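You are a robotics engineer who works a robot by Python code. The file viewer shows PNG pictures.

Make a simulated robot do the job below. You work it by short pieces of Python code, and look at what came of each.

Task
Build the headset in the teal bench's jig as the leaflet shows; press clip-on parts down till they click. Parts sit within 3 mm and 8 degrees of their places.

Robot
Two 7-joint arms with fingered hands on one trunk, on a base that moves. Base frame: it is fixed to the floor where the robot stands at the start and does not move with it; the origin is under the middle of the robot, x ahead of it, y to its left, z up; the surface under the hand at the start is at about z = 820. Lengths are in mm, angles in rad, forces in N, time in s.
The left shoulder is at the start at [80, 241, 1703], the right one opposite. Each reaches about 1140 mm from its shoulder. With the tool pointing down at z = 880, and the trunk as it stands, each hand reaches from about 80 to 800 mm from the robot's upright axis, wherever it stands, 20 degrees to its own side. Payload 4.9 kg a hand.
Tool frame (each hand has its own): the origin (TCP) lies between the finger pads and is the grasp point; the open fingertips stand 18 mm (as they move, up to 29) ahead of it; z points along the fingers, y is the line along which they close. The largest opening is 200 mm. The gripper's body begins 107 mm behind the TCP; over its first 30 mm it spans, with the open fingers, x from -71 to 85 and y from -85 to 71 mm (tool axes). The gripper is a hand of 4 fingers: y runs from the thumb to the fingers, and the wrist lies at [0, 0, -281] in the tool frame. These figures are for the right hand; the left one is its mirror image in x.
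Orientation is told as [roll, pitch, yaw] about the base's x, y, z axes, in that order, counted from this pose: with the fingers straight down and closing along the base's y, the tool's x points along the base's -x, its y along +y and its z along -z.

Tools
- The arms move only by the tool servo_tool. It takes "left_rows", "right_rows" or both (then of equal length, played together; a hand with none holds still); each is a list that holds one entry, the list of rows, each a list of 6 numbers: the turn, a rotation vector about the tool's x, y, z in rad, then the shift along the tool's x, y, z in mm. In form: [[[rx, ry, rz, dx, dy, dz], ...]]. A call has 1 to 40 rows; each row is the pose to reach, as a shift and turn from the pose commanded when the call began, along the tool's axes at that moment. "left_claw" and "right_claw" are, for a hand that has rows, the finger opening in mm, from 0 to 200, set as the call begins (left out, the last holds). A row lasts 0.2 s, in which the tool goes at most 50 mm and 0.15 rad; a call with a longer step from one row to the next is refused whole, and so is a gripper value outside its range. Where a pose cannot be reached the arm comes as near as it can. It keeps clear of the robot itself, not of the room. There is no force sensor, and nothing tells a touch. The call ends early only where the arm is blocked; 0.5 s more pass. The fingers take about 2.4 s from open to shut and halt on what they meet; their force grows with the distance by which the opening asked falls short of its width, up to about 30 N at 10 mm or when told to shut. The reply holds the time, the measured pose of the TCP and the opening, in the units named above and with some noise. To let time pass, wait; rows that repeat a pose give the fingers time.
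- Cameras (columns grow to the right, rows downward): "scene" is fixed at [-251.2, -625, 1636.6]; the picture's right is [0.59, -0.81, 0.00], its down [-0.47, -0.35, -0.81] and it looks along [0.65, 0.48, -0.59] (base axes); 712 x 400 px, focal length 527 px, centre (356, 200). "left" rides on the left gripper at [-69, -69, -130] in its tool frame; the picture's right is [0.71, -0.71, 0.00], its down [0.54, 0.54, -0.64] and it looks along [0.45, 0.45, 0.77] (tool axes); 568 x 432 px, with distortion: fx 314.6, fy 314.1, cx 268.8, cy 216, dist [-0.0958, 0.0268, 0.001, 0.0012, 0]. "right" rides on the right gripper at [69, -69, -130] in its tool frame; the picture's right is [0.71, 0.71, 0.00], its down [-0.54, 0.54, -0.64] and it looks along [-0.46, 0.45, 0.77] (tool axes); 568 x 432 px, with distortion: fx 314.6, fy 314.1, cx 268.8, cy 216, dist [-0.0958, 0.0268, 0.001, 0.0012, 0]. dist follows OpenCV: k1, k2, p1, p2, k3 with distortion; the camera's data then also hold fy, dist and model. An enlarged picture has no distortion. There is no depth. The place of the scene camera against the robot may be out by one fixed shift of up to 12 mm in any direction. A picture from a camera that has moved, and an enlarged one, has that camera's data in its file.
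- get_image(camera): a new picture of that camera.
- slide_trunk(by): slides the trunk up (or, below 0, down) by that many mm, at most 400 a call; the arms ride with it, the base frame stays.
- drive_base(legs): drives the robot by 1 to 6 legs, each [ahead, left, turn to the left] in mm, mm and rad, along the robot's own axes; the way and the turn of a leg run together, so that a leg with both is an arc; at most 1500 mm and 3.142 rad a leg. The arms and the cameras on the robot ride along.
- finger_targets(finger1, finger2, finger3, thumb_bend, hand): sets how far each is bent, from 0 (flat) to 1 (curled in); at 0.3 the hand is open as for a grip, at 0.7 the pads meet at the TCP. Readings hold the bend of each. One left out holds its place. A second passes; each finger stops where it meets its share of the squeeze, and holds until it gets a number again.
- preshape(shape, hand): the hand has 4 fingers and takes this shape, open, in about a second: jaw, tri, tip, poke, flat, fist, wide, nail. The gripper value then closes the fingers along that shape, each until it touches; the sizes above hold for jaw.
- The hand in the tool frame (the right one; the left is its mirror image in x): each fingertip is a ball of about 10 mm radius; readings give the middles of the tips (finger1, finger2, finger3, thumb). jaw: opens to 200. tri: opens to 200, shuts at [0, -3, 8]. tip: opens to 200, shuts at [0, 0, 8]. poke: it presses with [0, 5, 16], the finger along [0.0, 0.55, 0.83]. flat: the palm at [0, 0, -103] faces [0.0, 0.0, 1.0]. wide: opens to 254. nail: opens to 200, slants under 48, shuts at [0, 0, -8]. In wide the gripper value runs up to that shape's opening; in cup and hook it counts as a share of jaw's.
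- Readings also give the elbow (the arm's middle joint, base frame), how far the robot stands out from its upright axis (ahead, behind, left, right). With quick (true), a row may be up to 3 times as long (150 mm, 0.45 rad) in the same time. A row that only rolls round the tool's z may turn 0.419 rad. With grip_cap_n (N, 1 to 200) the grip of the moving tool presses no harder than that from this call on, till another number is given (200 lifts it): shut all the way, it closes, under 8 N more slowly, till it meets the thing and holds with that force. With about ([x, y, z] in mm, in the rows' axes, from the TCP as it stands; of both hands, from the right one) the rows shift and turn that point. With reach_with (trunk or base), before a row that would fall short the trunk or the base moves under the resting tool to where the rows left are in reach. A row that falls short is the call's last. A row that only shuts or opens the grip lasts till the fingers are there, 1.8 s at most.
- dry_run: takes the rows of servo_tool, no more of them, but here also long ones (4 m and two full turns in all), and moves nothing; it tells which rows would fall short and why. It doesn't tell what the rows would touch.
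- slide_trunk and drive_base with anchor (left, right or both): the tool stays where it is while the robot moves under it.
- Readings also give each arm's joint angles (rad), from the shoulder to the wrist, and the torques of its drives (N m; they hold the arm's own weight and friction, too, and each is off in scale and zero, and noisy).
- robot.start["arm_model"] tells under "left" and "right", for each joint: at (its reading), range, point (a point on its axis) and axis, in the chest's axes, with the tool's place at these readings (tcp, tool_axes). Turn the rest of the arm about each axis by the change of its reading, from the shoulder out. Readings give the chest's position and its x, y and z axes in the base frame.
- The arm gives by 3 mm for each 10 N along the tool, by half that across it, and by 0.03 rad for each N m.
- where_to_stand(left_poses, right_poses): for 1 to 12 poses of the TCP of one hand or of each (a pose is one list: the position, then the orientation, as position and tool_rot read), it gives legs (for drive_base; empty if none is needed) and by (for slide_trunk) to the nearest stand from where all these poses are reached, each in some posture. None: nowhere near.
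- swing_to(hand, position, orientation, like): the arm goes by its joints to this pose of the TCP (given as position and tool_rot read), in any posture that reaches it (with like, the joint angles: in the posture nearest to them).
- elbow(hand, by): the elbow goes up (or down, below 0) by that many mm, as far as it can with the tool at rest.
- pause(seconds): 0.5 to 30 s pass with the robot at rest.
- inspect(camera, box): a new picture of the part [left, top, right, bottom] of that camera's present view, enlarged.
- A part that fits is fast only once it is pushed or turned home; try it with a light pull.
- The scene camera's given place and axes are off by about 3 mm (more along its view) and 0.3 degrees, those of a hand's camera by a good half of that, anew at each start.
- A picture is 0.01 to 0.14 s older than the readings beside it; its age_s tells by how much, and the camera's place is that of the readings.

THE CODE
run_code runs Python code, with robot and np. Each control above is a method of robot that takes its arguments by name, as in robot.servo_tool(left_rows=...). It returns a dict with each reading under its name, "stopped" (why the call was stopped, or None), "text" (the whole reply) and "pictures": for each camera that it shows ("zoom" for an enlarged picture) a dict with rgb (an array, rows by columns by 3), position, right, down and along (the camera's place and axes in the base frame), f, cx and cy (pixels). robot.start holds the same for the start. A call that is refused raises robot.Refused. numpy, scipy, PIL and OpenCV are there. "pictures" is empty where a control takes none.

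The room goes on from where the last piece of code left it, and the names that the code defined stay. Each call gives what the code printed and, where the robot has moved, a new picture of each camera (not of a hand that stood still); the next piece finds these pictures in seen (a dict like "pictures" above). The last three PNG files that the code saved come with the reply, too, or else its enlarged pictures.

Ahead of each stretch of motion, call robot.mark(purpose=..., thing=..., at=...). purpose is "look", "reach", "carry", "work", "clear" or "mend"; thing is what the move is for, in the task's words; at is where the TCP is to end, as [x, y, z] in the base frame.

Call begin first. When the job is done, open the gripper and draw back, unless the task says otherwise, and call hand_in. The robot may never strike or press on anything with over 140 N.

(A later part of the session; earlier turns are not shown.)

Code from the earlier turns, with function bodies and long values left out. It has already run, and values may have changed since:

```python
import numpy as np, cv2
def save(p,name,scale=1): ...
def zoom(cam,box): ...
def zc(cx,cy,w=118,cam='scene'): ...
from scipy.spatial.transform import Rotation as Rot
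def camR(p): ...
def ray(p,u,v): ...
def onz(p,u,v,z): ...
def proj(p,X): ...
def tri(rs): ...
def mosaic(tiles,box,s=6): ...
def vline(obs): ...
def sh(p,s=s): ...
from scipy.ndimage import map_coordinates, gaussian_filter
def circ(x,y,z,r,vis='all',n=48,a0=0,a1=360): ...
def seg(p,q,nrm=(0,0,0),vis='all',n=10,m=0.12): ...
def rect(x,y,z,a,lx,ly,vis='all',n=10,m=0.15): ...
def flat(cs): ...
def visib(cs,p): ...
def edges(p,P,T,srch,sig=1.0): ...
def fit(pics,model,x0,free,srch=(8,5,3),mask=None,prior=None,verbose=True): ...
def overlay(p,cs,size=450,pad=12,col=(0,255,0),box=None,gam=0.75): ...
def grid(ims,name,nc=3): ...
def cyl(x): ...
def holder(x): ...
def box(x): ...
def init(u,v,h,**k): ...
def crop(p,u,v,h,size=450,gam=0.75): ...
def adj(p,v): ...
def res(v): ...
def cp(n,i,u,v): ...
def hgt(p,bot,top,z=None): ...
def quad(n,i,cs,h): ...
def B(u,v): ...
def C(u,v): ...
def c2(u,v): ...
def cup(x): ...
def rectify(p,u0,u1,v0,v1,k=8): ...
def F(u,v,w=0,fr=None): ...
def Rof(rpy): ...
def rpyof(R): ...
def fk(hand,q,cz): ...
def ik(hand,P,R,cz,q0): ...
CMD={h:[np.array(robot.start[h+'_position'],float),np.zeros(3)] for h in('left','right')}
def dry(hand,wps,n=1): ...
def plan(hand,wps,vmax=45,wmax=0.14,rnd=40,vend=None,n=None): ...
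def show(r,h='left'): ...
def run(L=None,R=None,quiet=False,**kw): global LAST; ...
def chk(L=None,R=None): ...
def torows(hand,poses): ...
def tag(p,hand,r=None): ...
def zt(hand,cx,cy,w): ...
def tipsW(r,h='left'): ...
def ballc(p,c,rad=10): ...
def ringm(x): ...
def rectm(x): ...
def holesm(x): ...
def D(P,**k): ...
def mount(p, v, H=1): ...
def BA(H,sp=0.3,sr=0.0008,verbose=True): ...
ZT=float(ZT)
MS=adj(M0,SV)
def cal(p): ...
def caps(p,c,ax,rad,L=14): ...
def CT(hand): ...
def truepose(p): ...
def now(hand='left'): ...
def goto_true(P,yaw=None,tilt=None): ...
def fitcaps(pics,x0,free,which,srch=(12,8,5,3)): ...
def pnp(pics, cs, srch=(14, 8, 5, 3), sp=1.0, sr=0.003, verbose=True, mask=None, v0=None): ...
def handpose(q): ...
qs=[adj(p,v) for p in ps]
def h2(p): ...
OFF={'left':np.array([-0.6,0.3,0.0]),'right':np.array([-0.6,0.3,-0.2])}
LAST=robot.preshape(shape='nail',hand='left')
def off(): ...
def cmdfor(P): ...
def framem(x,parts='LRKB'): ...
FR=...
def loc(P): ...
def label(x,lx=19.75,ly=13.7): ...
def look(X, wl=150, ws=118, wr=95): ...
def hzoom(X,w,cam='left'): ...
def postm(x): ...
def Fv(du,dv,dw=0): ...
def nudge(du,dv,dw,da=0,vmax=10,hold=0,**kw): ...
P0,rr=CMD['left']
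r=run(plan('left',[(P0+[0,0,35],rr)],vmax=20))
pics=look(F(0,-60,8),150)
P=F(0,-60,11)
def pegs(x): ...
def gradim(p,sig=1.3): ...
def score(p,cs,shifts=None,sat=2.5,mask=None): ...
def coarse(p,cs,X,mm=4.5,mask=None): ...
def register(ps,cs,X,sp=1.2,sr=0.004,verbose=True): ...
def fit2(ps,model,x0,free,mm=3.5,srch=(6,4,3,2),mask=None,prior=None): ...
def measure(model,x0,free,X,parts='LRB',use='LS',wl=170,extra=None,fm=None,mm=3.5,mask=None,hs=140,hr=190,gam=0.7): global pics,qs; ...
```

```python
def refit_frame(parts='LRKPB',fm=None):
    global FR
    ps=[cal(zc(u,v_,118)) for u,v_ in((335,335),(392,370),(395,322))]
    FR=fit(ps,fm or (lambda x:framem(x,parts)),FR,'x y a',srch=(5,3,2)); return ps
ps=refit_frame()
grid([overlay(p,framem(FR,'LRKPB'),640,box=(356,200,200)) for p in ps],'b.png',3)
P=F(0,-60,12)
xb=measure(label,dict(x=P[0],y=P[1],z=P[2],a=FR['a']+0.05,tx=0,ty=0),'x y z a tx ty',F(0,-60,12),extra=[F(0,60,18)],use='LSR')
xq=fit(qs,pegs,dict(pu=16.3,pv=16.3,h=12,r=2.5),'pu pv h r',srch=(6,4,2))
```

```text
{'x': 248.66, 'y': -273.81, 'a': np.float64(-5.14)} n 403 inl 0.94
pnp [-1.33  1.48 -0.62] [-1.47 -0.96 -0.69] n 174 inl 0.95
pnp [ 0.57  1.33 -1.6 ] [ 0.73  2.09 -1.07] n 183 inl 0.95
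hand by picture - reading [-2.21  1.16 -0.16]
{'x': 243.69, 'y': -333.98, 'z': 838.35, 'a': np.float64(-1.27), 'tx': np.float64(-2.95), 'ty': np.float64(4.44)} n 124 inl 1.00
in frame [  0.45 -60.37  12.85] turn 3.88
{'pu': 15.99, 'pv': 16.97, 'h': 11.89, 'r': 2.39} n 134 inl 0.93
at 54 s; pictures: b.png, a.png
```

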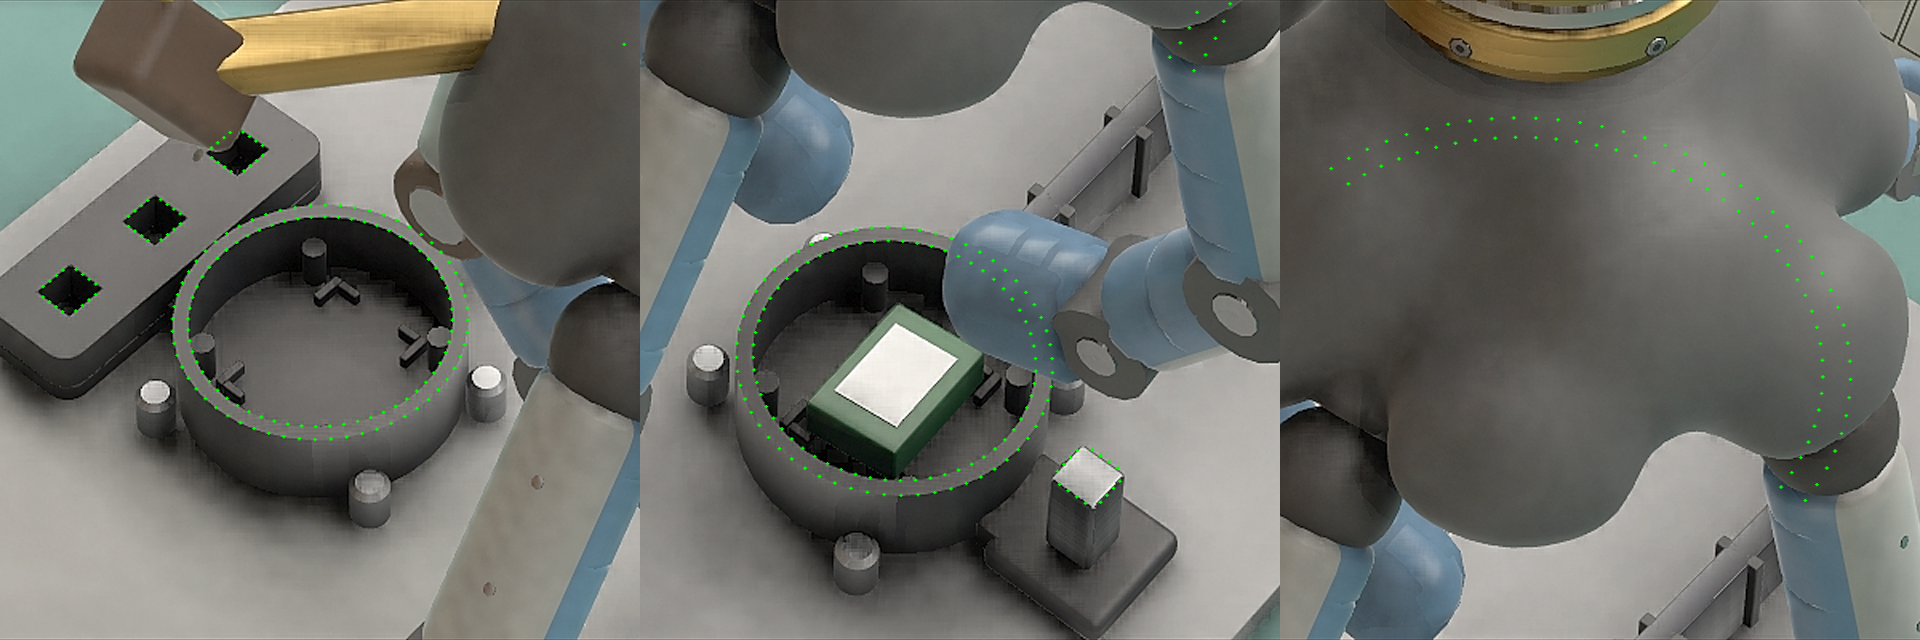

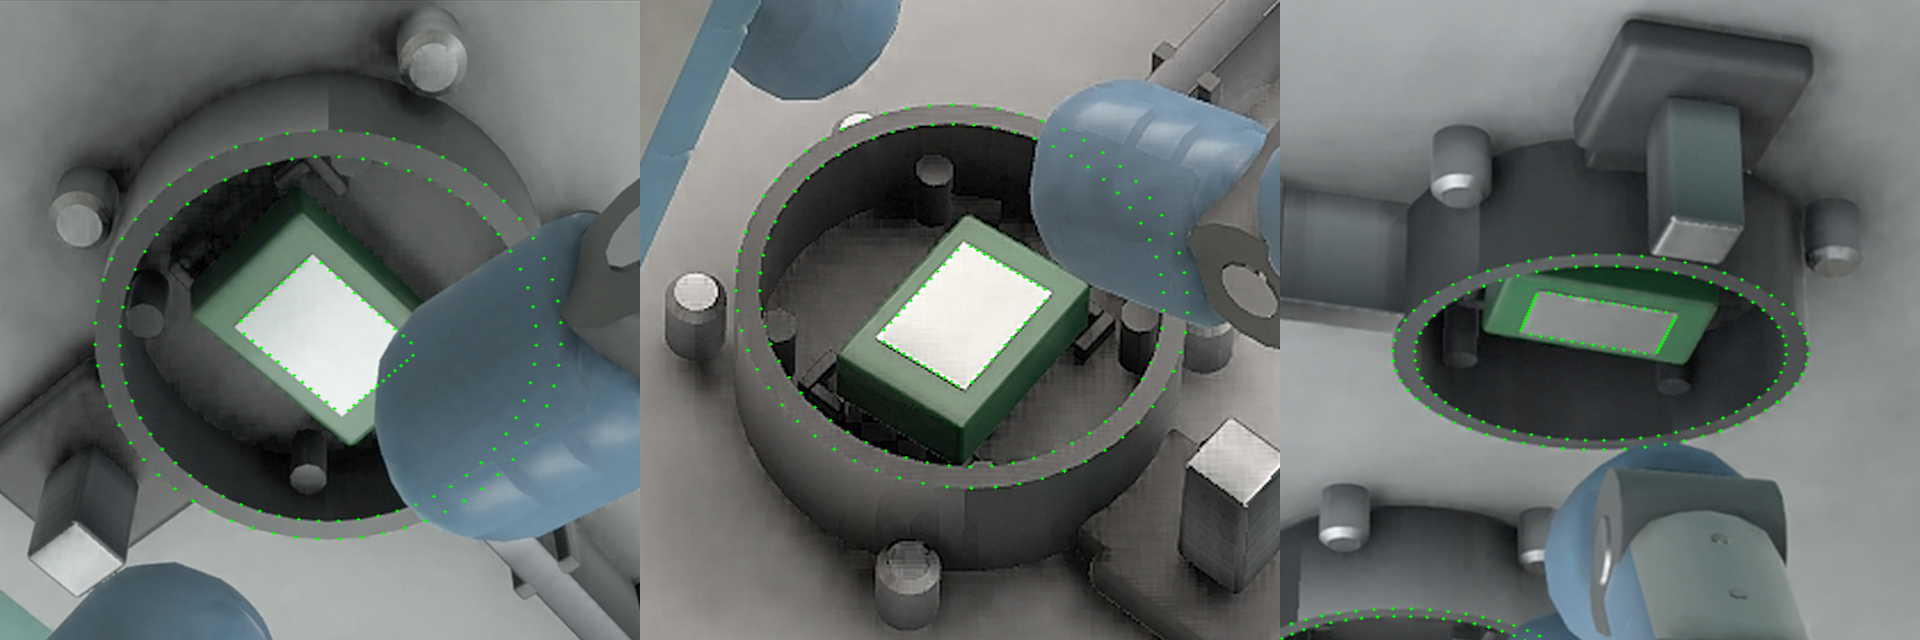

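```python
robot.mark(purpose='work',thing='seat the green board between its guides',at=[235.0,-335.0,857.0])
LAST=robot.preshape(shape='poke',hand='left'); print(LAST['left_fingertips'],LAST['left_bend'])
EO=np.array([-1.9,-1.0,1.2])
RB=np.array([1.3,-1.2,0.2])   # reading minus place in the picture world, at the jig
P0,rr=CMD['left']
tg=F(-8,-62.5,13.6+18.7)+RB
r=run(plan('left',[(cmdfor(tg+[0,0,8]),rr),(cmdfor(tg+[0,0,-1.5]),rr)],vmax=12,rnd=4),grip_cap_n=10); print(r['left_fingertips'],r['left_joint torques'])
pics=look(F(0,-60,14),150)
grid([crop(pics[0],284,216,216,640,0.6),crop(pics[1],*proj(pics[1],F(0,-60,14)),110,640,0.6),crop(pics[2],284,216,216,640)],'a.png',3)
```

```text
[[-33.3, 0.3, -37.6], [-0.4, 32.4, -36.2], [31.8, -0.3, -35.5], [-0.2, 1.4, 8.1]] [0.75, 0.75, 0.75, 0.83]
left t 56.6 pos [ 235.9 -336.9  856.2] -cmd [-2.39 -1.35  0.9 ] rot err mrad [-1.   0.  -2.1] w 0.1 stopped None
[[-34.8, 0.2, -39.3], [-0.5, 33.6, -39.2], [34.7, -0.2, -39.1], [-0.3, 2.0, 6.8]] [-1.04, 18.64, 5.91, 5.78, -0.23, -0.02, 0.12]
at 57 s; pictures: scene, left, a.png
```

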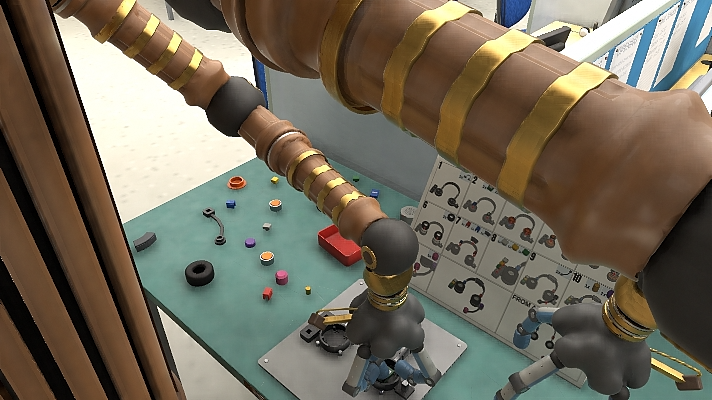

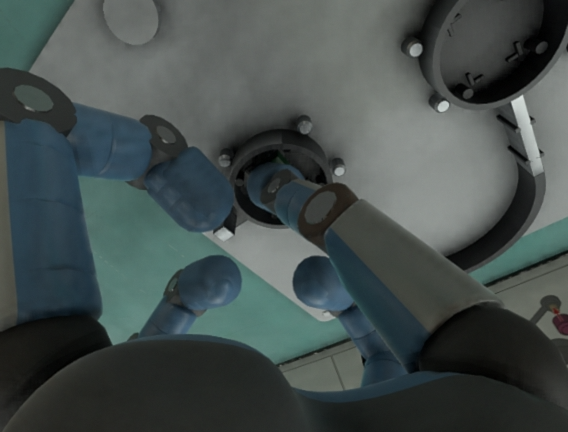

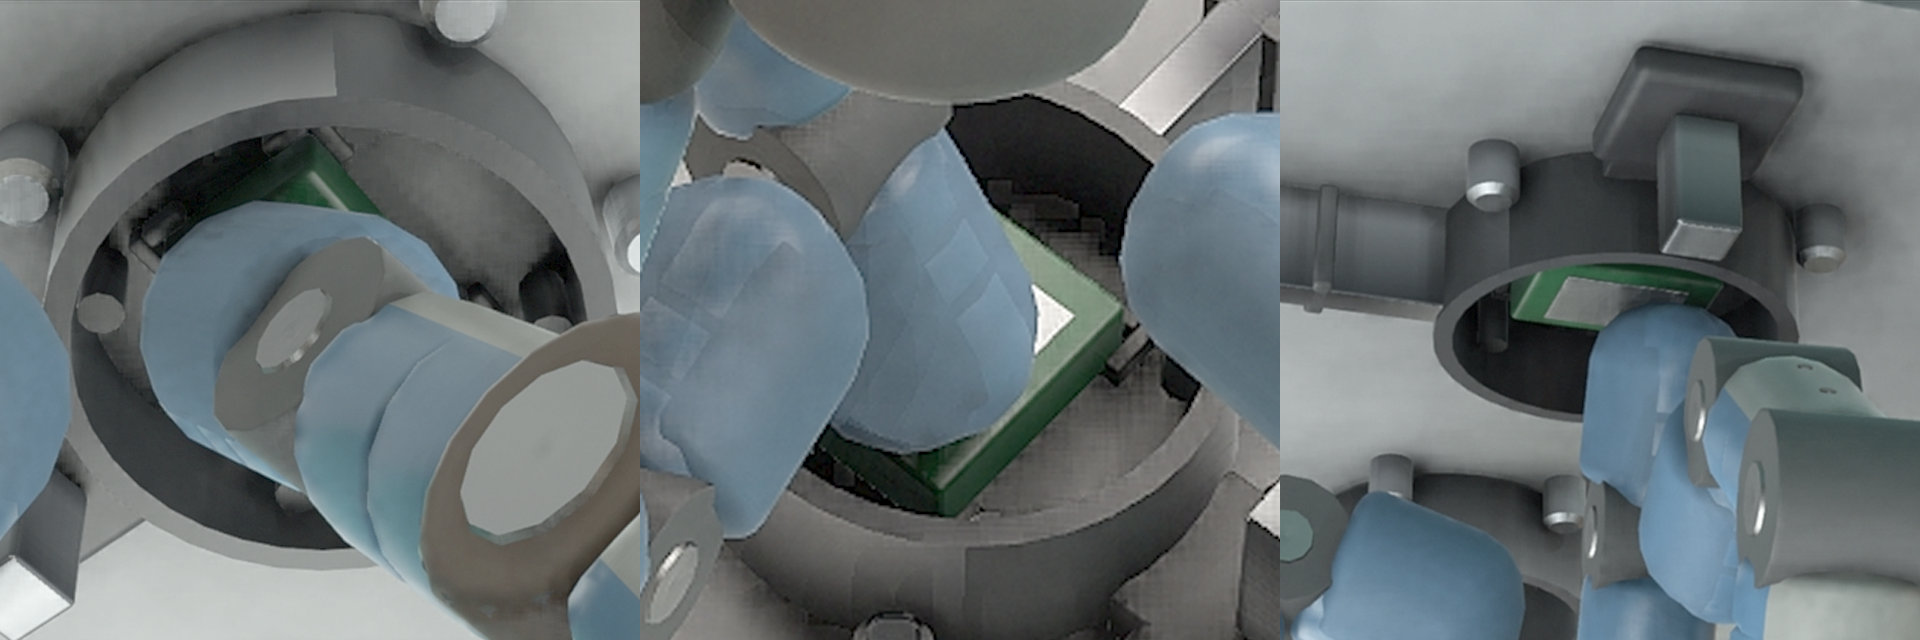

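```python
P0,rr=CMD['left']
r=run([(P0+Fv(0,dv,dw),rr) for dv,dw in((0,-1.4),(0.8,-1.6),(1.8,-1.6),(2.8,-1.6),(3.6,-1.6))]); print(r['left_fingertips'][3],r['left_joint torques'])
pics=look(F(0,-60,14),150)
grid([crop(pics[0],284,216,216,640,0.6),crop(pics[1],*proj(pics[1],F(0,-60,14)),110,640,0.6),crop(pics[2],284,216,216,640)],'a.png',3)
```

```text
left t 57.9 pos [ 237.3 -333.   856.2] -cmd [-1.31 -1.04  2.5 ] rot err mrad [-4.    0.02 -2.1 ] w 0.1 stopped None
[0.2, 1.2, 7.2] [-1.1, 17.77, 5.17, 5.1, -0.17, -0.27, 0.12]
at 58 s; pictures: scene, left, a.png
```

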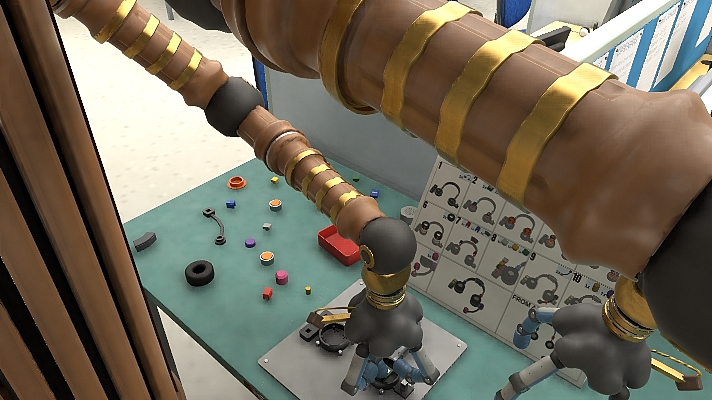

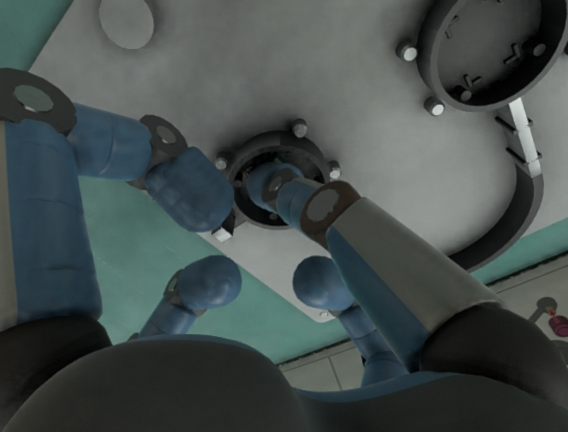

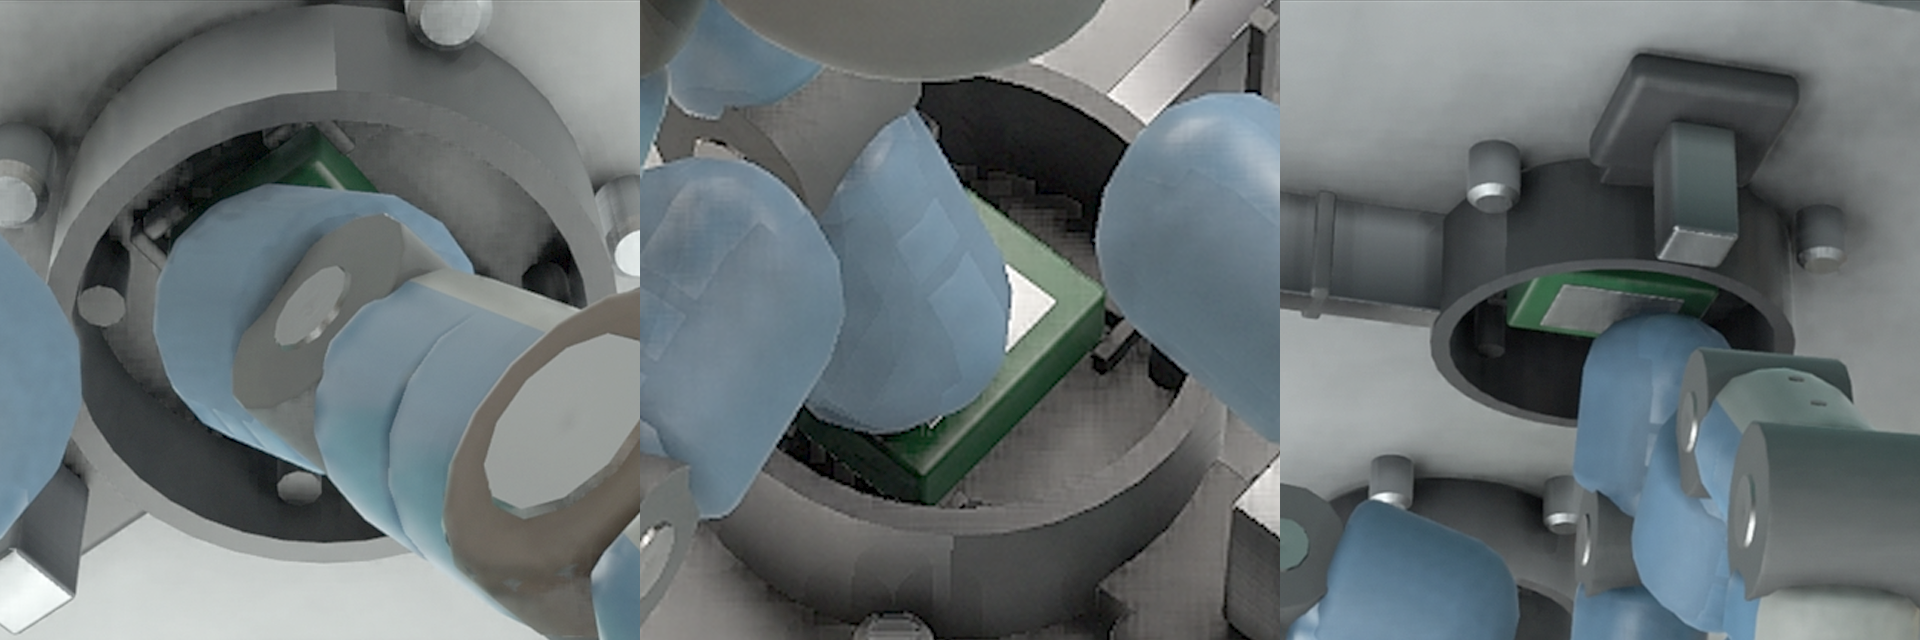

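```python
def place(cs,x):
    R=Rot.from_euler('zxy',[x.get('a',0),x.get('tx',0),x.get('ty',0)]).as_matrix(); o_=np.array([x['x'],x['y'],x['z']])
    return [(o_+P@R.T,T_@R.T,N@R.T,v_) for P,T_,N,v_ in cs]
def boardm(x): return place(rect(0,0,0,0,19.75,13.7,n=12,m=0.08)+rect(0,0,-0.5,0,29.4,19.3,'far',n=12)+rect(0,0,-7.3,0,29.6,19.5,'near',n=12),x)
def notfinger(p,P):
    if '_fm' not in p:
        im=p['rgb'].astype(int); m=((im[...,2]-im[...,0]>14)&(im[...,2]>im[...,1]+3)).astype(np.uint8); m=cv2.morphologyEx(m,cv2.MORPH_OPEN,np.ones((5,5),np.uint8)); p['_fm']=cv2.dilate(m,np.ones((7,7),np.uint8))
    uv=proj(p,P).astype(int); H,W=p['_fm'].shape
    return p['_fm'][np.clip(uv[:,1],0,H-1),np.clip(uv[:,0],0,W-1)]==0
refit_frame('LRKP')
P=F(0,-60,12.5)
xb=measure(boardm,dict(x=P[0],y=P[1],z=P[2],a=FR['a']+0.03,tx=0,ty=0),'x y z a tx ty',F(0,-60,12),extra=[F(0,60,18)],use='SRL',mask=notfinger,mm=2)
```

```text
{'x': 248.95, 'y': -272.1, 'a': np.float64(-5.21)} n 291 inl 0.88
pnp [-0.76  1.38 -0.45] [-1.83 -1.02 -1.64] n 161 inl 0.96
pnp [ 2.13  1.11 -1.71] [1.46 3.18 2.42] n 129 inl 0.88
hand by picture - reading [-1.7   0.95  0.04]
{'x': 243.49, 'y': -331.36, 'z': 836.4, 'a': np.float64(-5.57), 'tx': np.float64(-0.08), 'ty': np.float64(-0.83)} n 95 inl 0.88
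in frame [ -0.05 -59.51  10.9 ] turn -0.37
at 58 s; pictures: a.png
```

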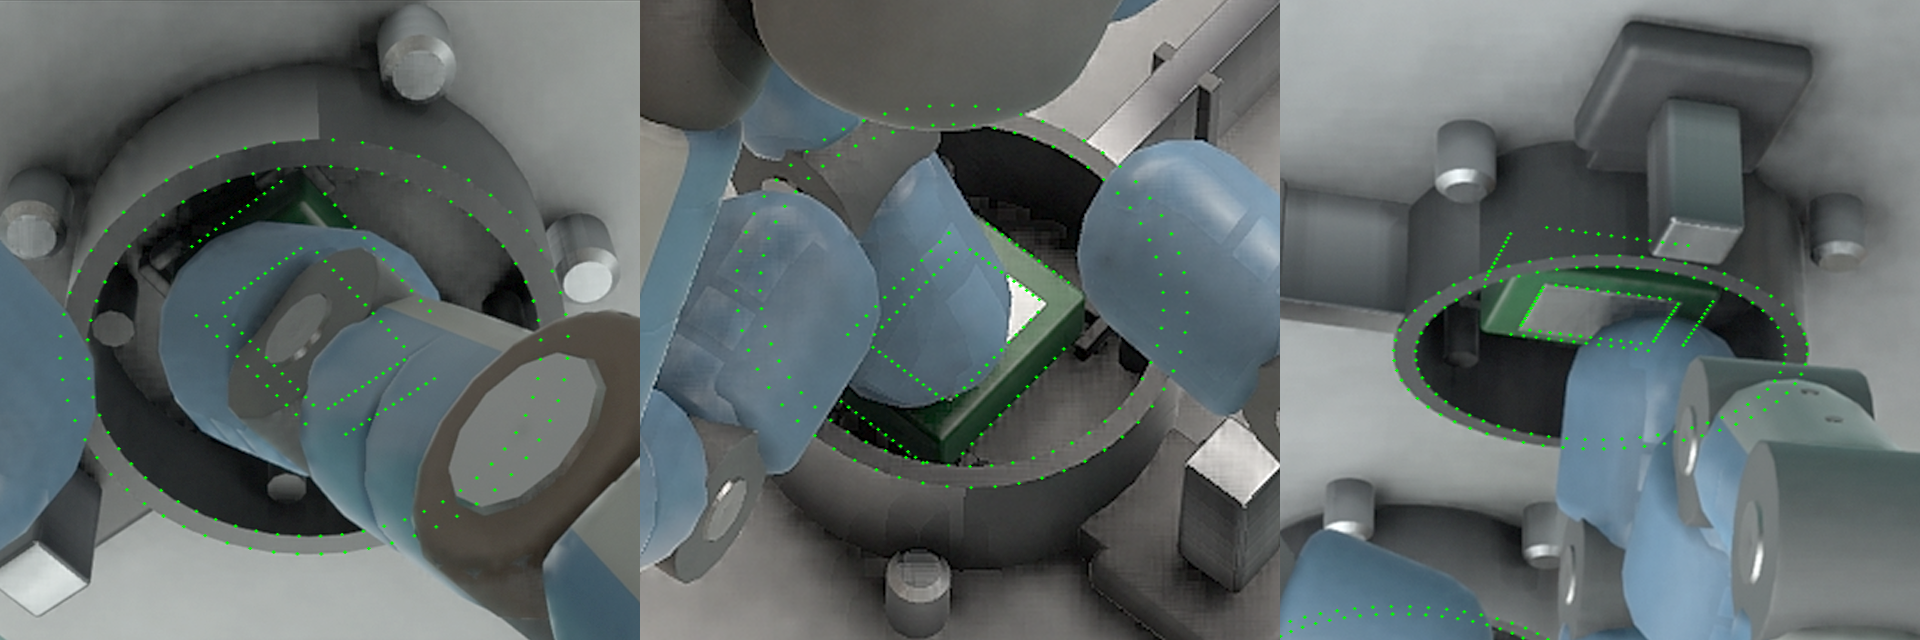

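```python
P0,rr=CMD['left']
r=run([(P0+Fv(0,-0.5,-2),rr),(P0+Fv(0,-0.5,-4),rr)]); print(r['left_fingertips'][3],r['left_joint torques'])
robot.mark(purpose='reach',thing='blue battery (step 2)',at=[696.0,0.0,821.0])
r=run(plan('left',[(P0+[0,0,50],rr),([340,-170,950],[0,0,np.radians(-150)])],rnd=30))
LAST=robot.preshape(shape='nail',hand='left')
ps=refit_frame('LRKP')
P=F(0,-60,11); x=fit([ps[1]],label,dict(x=P[0],y=P[1],z=P[2]-0.1,a=FR['a']),'x y a'); print(loc([x[k] for k in 'xyz']))
def battm(x): return place(rect(0,0,0,0,29.2,19.5,n=10)+rect(0,0,-7.4,0,29.4,19.6,'near',n=10)+rect(0,0,0.1,0,3.5,14,n=5),x)
P=onz(MS,1588,345,ZT+7.4); BT=fit([MS],battm,dict(x=P[0],y=P[1],z=P[2],a=np.radians(22)),'x y a',srch=(4,3,2))
grid([overlay(MS,battm(BT),600),overlay(ps[1],label(x),600,pad=70)],'a.png',2)
ps=plan('left',[([560,-20,950],[0,0,np.radians(-90)]),(cmdfor([BT['x'],BT['y'],900]),[0,0,BT['a']-np.pi/2]),(cmdfor([BT['x'],BT['y'],850]),[0,0,BT['a']-np.pi/2])],rnd=60)
print(len(ps),chk(ps))
```

```text
left t 58.8 pos [ 237.3 -333.1  855.9] -cmd [-1.27 -0.64  6.2 ] rot err mrad [-4.    0.02 -2.1 ] w 0.1 stopped None
[0.4, 2.4, 7.9] [-0.73, 15.38, 3.49, 3.24, -0.5, 0.24, 0.09]
left t 60.8 pos [ 338.6 -170.9  949.7] -cmd [-1.4 -0.9 -0.3] rot err mrad [-1.    1.73 -1.01] w 0.1 stopped None
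{'x': 249.02, 'y': -271.81, 'a': np.float64(-5.48)} n 418 inl 0.97
{'x': 243.66, 'y': -330.89, 'a': np.float64(-6.05)} n 48 inl 1.00
[  0.31 -59.32  10.9 ]
{'x': 698.3, 'y': 0.54, 'a': np.float64(22.8)} n 80 inl 0.94
14 every row is in reach
left fingertips at the last pose, as now bent (base frame): [[754.0, -132.0, 862.0], [799.0, 42.0, 842.0], [643.0, 133.0, 861.0], [597.0, -42.0, 842.0]]
at 62 s; pictures: scene, left, a.png
```

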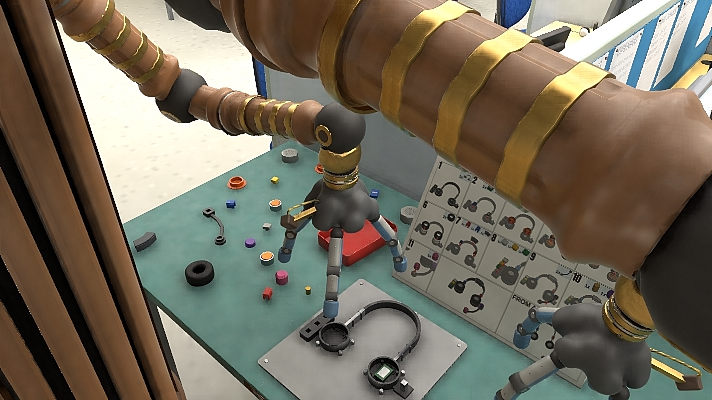

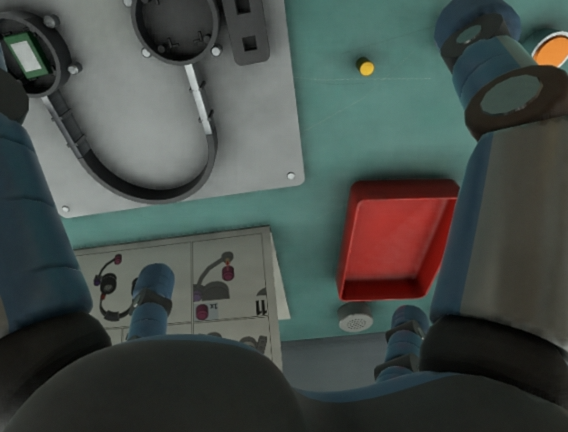

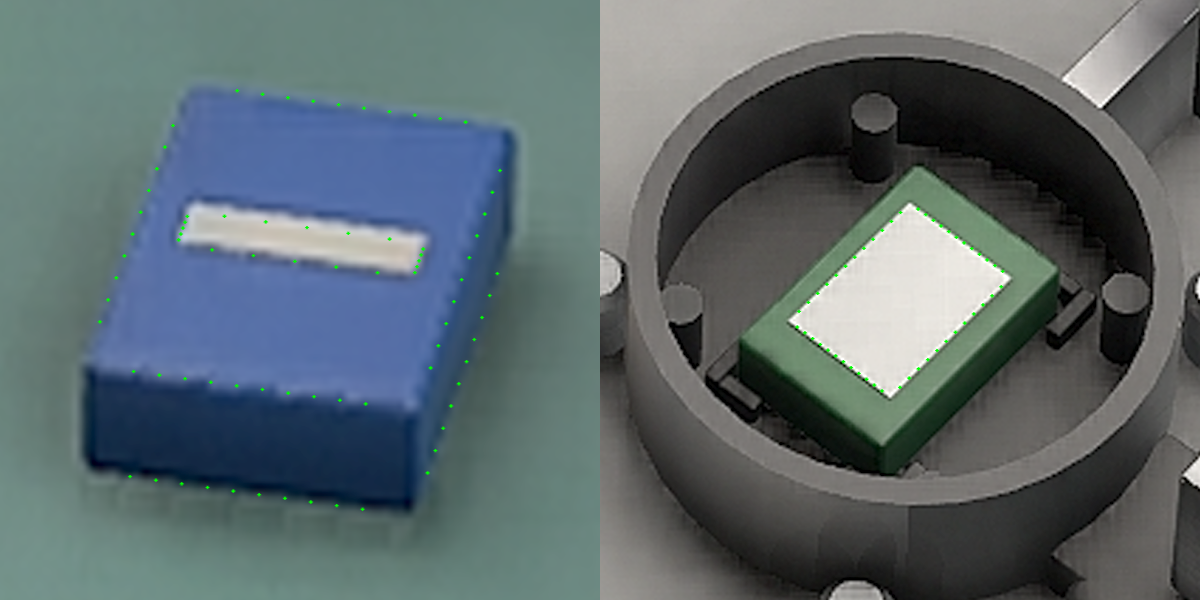

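```python
ps=plan('left',[([560,-15,950],[0,0,np.radians(-90)]),(cmdfor([BT['x'],BT['y'],900]),[0,0,BT['a']-np.pi/2]),(cmdfor([BT['x'],BT['y'],852]),[0,0,BT['a']-np.pi/2])],rnd=50,n=18)
r=run(ps,left_claw=40,grip_cap_n=20); print(r['left_fingertips'],r['left_joint angles'],r['left_joint torques'])
def battm(x): return place(rect(0,0,-0.2,0,29.4,19.5,'far',n=10)+rect(0,0,-7.4,0,29.4,19.6,'near',n=10)+rect(0,0,0.1,0,x.get('sw',4.8),x.get('sl',14),n=6),x)
q=hzoom([BT['x'],BT['y'],BT['z']],120)
x=fit2([q],battm,dict(BT,sw=4.8,sl=14),'x y a sw sl',mm=6)
grid([overlay(q,battm(x),700,pad=60)],'a.png',1)
```

```text
left t 66.0 pos [699.1   0.2 851.1] -cmd [-1.1  -1.34  0.3 ] rot err mrad [ 1.7  -1.46 -0.18] w 39.3 stopped None
[[-144.1, 0.2, -12.0], [-0.2, 30.8, -8.3], [146.5, 0.0, -13.3], [0.2, -29.7, -8.3]] [0.206, 0.693, -1.129, 1.127, 0.618, -1.484, 1.152] [-1.01, 22.69, 4.93, 6.74, -0.26, 0.08, 0.12]
{'x': 701.73, 'y': -0.74, 'a': np.float64(23.28), 'sw': 4.05, 'sl': 14.17} n 53 inl 0.83
at 66 s; pictures: scene, left, a.png
```

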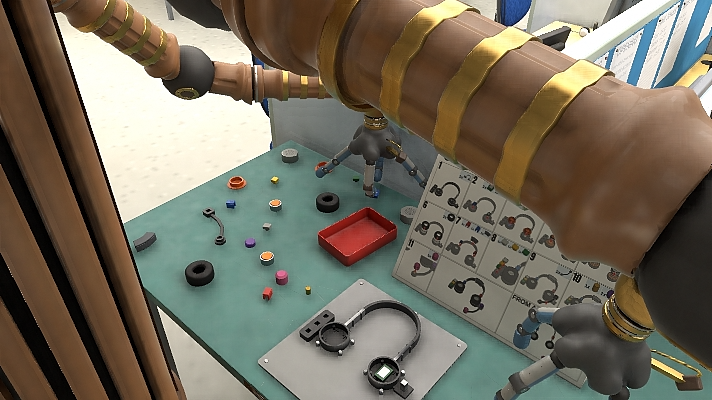

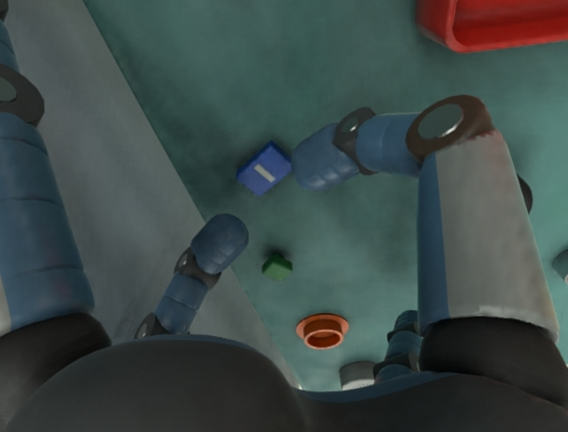

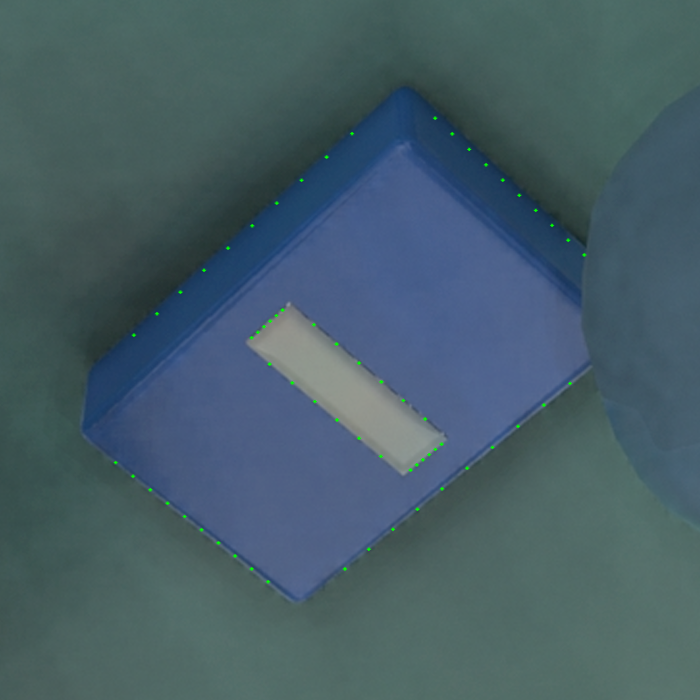

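```python
OFF['left']=np.array([0.7,0.1,0.3])
q=hzoom([BT['x'],BT['y'],BT['z']],120); BT=fit2([q],battm,dict(x,sw=4.05,sl=14.1),'x y a')
def to_reading(P,yaw=None):
    # commanded pose that brings the tool reading to P (and the true yaw to yaw)
    rr=CMD['left'][1].copy()
    if yaw is not None: rr[2]+=(yaw-LAST['left_tool_rot'][2]+np.pi)%(2*np.pi)-np.pi
    return CMD['left'][0]+np.array(P,float)-np.array(LAST['left_position']),rr
P,rr=to_reading([BT['x'],BT['y'],820.6],BT['a']-np.pi/2)
r=run(plan('left',[(P+[0,0,15],rr),(P,rr)],vmax=12,rnd=5)); print(r['left_joint torques'])
q=hzoom([BT['x'],BT['y'],BT['z']],120); x=fit2([q],battm,BT,'x y a'); print('left over',np.array([x['x'],x['y']])-r['left_position'][:2])
grid([overlay(q,battm(x),700,box=(284,216,216))],'a.png',1)
```

```text
{'x': 700.96, 'y': 0.19, 'a': np.float64(23.2)} n 56 inl 0.80
left t 67.3 pos [699.6  -0.3 821.8] -cmd [-2.46 -1.84  1.5 ] rot err mrad [1.44 1.71 1.62] w 39.3 stopped None
[-0.85, 22.73, 4.29, 6.25, -0.29, -0.13, 0.13]
{'x': 700.15, 'y': -0.32, 'a': np.float64(22.64)} n 55 inl 0.82
left over [ 0.55 -0.02]
at 67 s; pictures: scene, left, a.png
```

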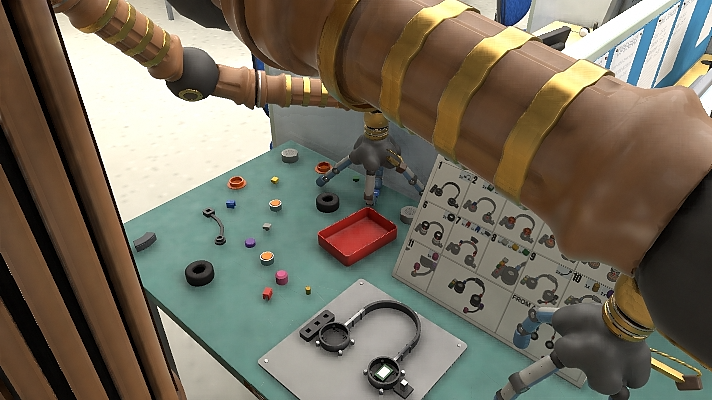

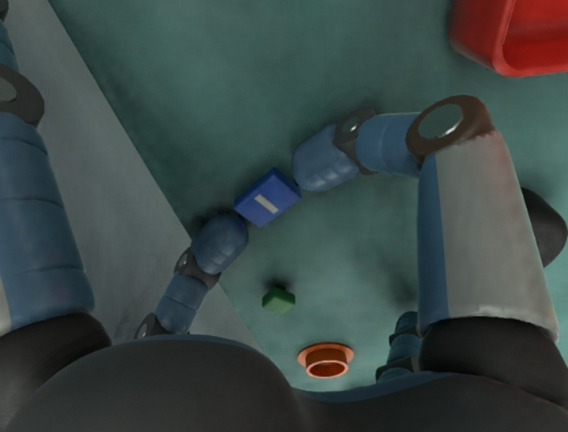

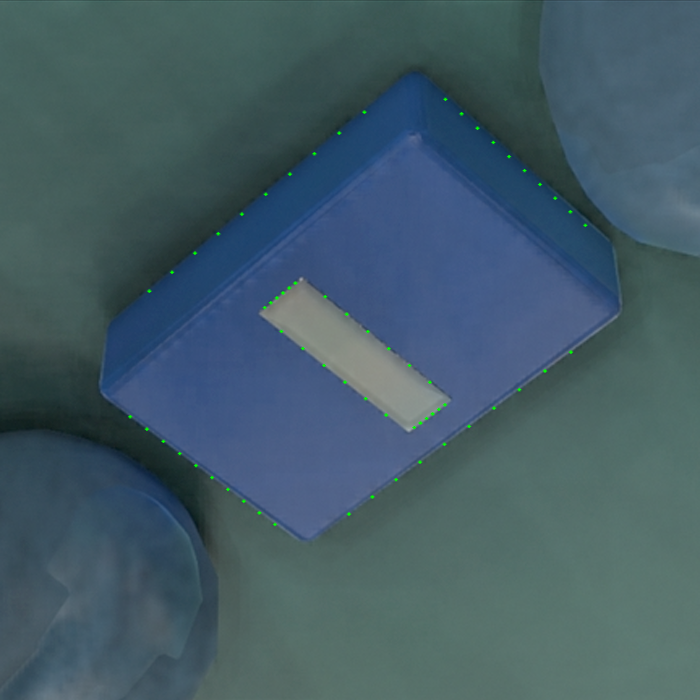

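```python
P0,rr=CMD['left']; P0=P0+[0.4,0,-0.8]
r=run([(P0,rr)]*5,left_claw=0,grip_cap_n=4); print(r['left_fingertips'],r['left_joint torques'])
zpick=r['left_position'][2]
robot.mark(purpose='carry',thing='blue battery into the left ear cup',at=[256.0,-213.0,845.0])
r=run([(P0+[-d*d/200,0,d],rr) for d in(6,14,22,32,46)]); print(r['left_fingertips'])
T0=np.array(r['left_position']); q=hzoom(T0+[0,0,6],120)
x=fit2([q],battm,dict(BT,x=T0[0],y=T0[1],z=T0[2]+BT['z']-zpick,tx=0,ty=0),'x y a')
Rt=Rof(r['left_tool_rot']); INH=Rt.T@(np.array([x[k] for k in 'xyz'])-T0); DA=x['a']-r['left_tool_rot'][2]; print('in hand',INH,np.degrees(DA))
grid([overlay(q,battm(x),700,box=(284,216,216))],'a.png',1)
```

```text
left t 68.8 pos [699.6   1.  820.8] -cmd [-2.86 -0.54  1.3 ] rot err mrad [10.5   3.43  1.62] w 27.3 stopped None
[[-131.9, -0.3, -1.5], [0.7, 22.3, -8.7], [135.6, -0.5, -6.2], [0.2, -22.5, -8.3]] [-1.98, 22.25, 4.05, 6.06, 0.23, 0.55, 0.15]
left t 70.3 pos [689.7   2.  866. ] -cmd [-2.18  0.46  0.5 ] rot err mrad [ 0.39 -0.92  1.62] w 27.1 stopped None
[[-131.8, 0.8, -1.8], [0.5, 23.5, -8.2], [127.0, -0.4, -0.5], [0.2, -22.5, -8.3]]
{'x': 689.99, 'y': 1.75, 'a': np.float64(23.03)} n 52 inl 0.83
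in hand [-0.34  0.18 -5.86] 89.72251967217296
at 70 s; pictures: scene, left, a.png
```

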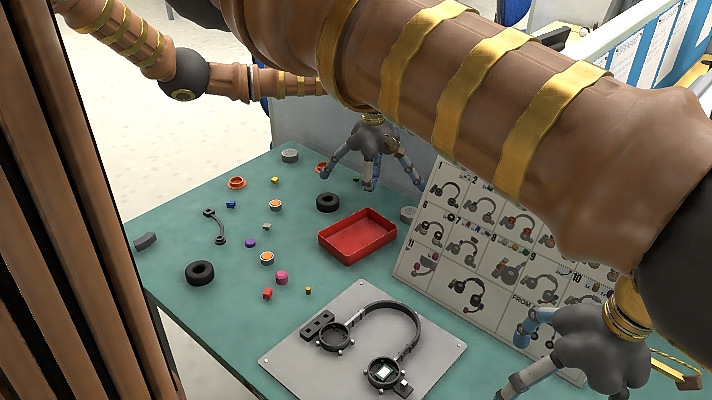

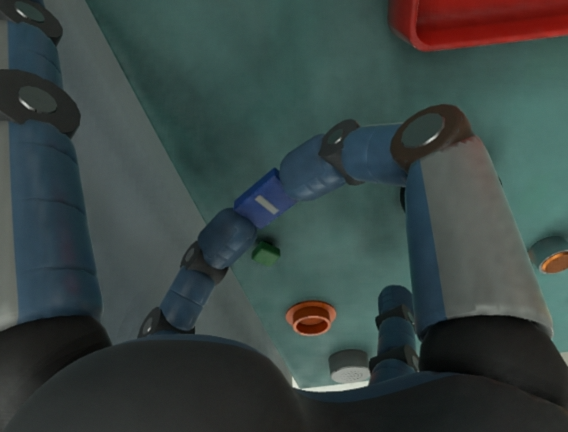

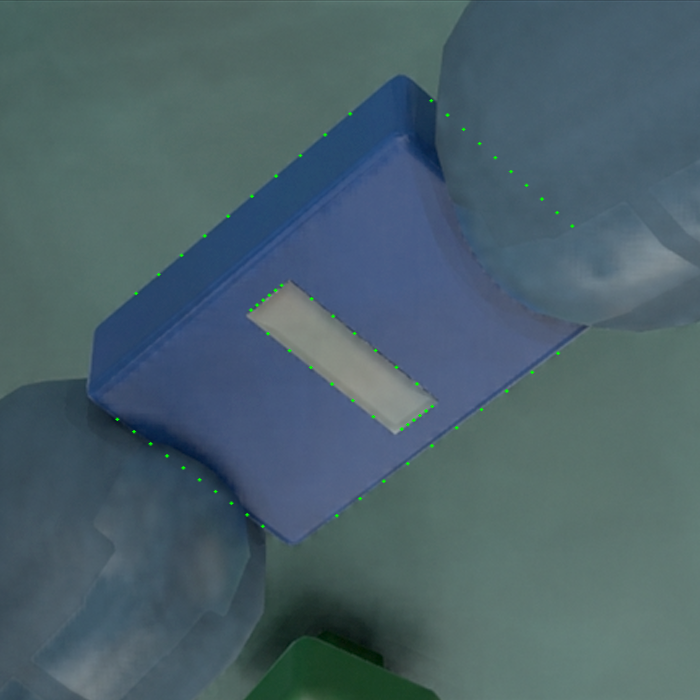

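```python
EO=np.array([-2.0,-0.3,0.7]); RB=np.array([1.8,-0.8,0.3])
def place_pose(X,a_part):
    # commanded pose that puts the held part's reference point on X (picture world)
    yaw=a_part-DA; R=Rof([0,0,yaw]); return cmdfor(np.array(X)+RB-R@INH),np.array([0,0,yaw])
def predicted(**k):
    X=np.array(LAST['left_position'])-RB+Rof(LAST['left_tool_rot'])@INH; a=(LAST['left_tool_rot'][2]+DA-FR['a']+np.pi)%(2*np.pi)-np.pi+FR['a']
    return dict(dict(x=X[0],y=X[1],z=X[2],a=a,tx=0,ty=0),**k)
P,rr=place_pose(F(0,60,17.9+7.4+4.5),FR['a']); print(P,np.degrees(rr))
ps=plan('left',[([620,15,935],[0,0,np.radians(-75)]),([400,-50,935],[0,0,np.radians(-90)]),(P+[0,0,55],rr),(P+[0,0,12],rr)],vmax=40,rnd=45)+[(P+[0,0,5],rr),(P+[0,0,1.5],rr),(P,rr)]
r=run(ps,grip_cap_n=2.5); print(r['left_fingertips'],r['left_joint torques'])
refit_frame('LRKP')
xb=measure(battm,predicted(sw=4.05,sl=14.1),'x y a',F(0,60,22),extra=[F(0,-60,18)],use='L',parts='LRKB')
```

```text
[ 258.4  -212.23  849.04] [  0.    0.  -95.2]
left t 74.4 pos [ 255.9 -213.2  850. ] -cmd [-2.5  -0.97  0.96] rot err mrad [5.25 2.55 4.6 ] w 27.1 stopped None
[[-132.6, 0.1, -2.1], [0.5, 23.5, -8.2], [133.8, -0.1, -4.1], [0.8, -23.2, -8.0]] [-0.91, 8.91, 1.94, 8.0, -0.23, 0.05, 0.04]
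{'x': 249.0, 'y': -271.81, 'a': np.float64(-5.49)} n 349 inl 0.88
pnp [-1.24  0.96 -0.36] [-1.06 -0.44  1.1 ] n 170 inl 0.94
pnp [-2.5   0.7  -1.72] [ 1.45 -0.39 -7.33] n 101 inl 0.92
hand by picture - reading [-1.33  1.26 -0.4 ]
{'x': 254.27, 'y': -213.08, 'a': np.float64(-6.3)} n 52 inl 0.88
in frame [-0.37 58.96 30.06] turn -0.81
at 74 s; pictures: scene, left, a.png
```

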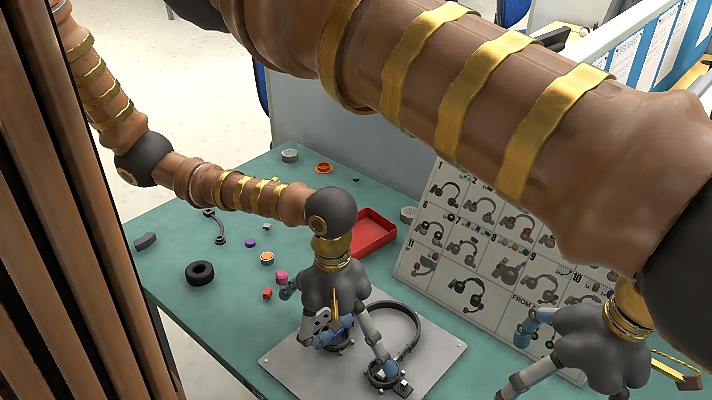

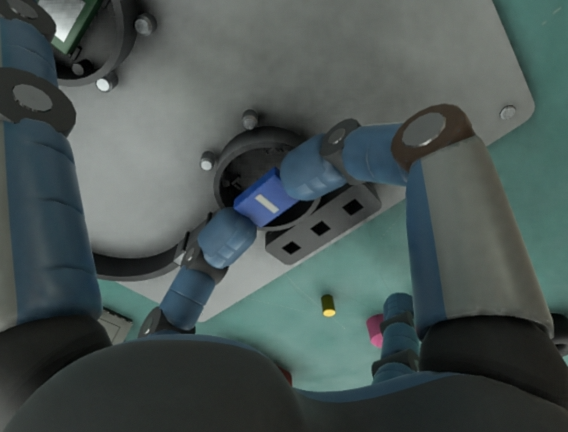

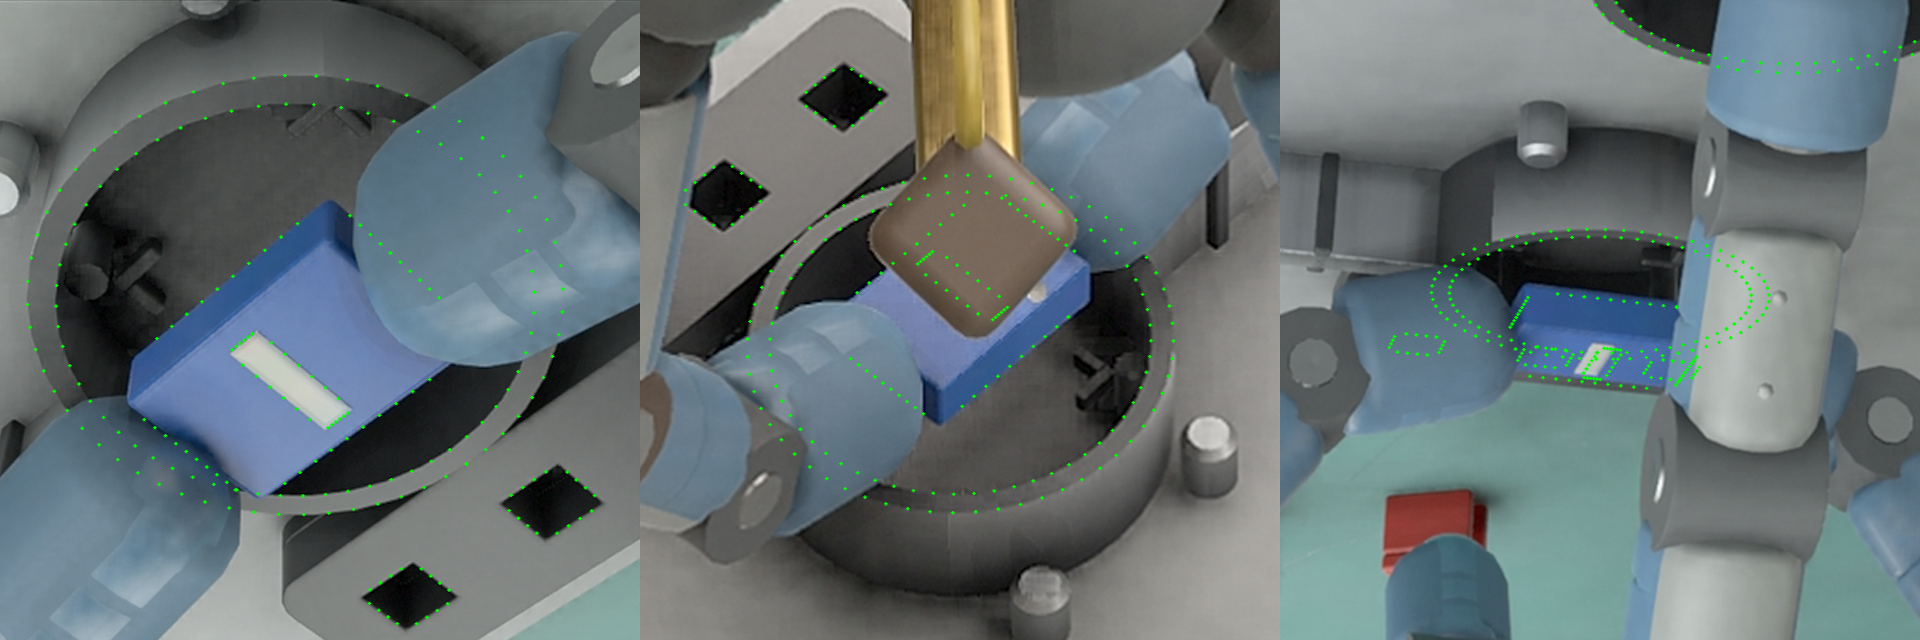

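```python
x=fit2([qs[0],qs[2]],battm,xb,'x y z a',mm=2.5,srch=(5,3,2)); print(loc([x[k] for k in 'xyz']),np.degrees(x['a']-FR['a']))
x=fit([qs[0],qs[2]],battm,x,'x y z a tx ty',srch=(3,2)); print(loc([x[k] for k in 'xyz']),np.degrees(x['a']-FR['a']))
grid([overlay(q,battm(x),640,pad=50) for q in qs],'a.png',3)
```

```text
{'x': 255.19, 'y': -212.27, 'z': 854.08, 'a': np.float64(-6.49)} n 102 inl 0.61
[ 0.46 59.85 28.58] -1.0053703405471186
{'x': 255.18, 'y': -212.27, 'z': 854.07, 'a': np.float64(-5.46), 'tx': np.float64(0.34), 'ty': np.float64(1.52)} n 102 inl 0.64
[ 0.45 59.85 28.57] 0.02603091793208865
at 74 s; pictures: a.png
```

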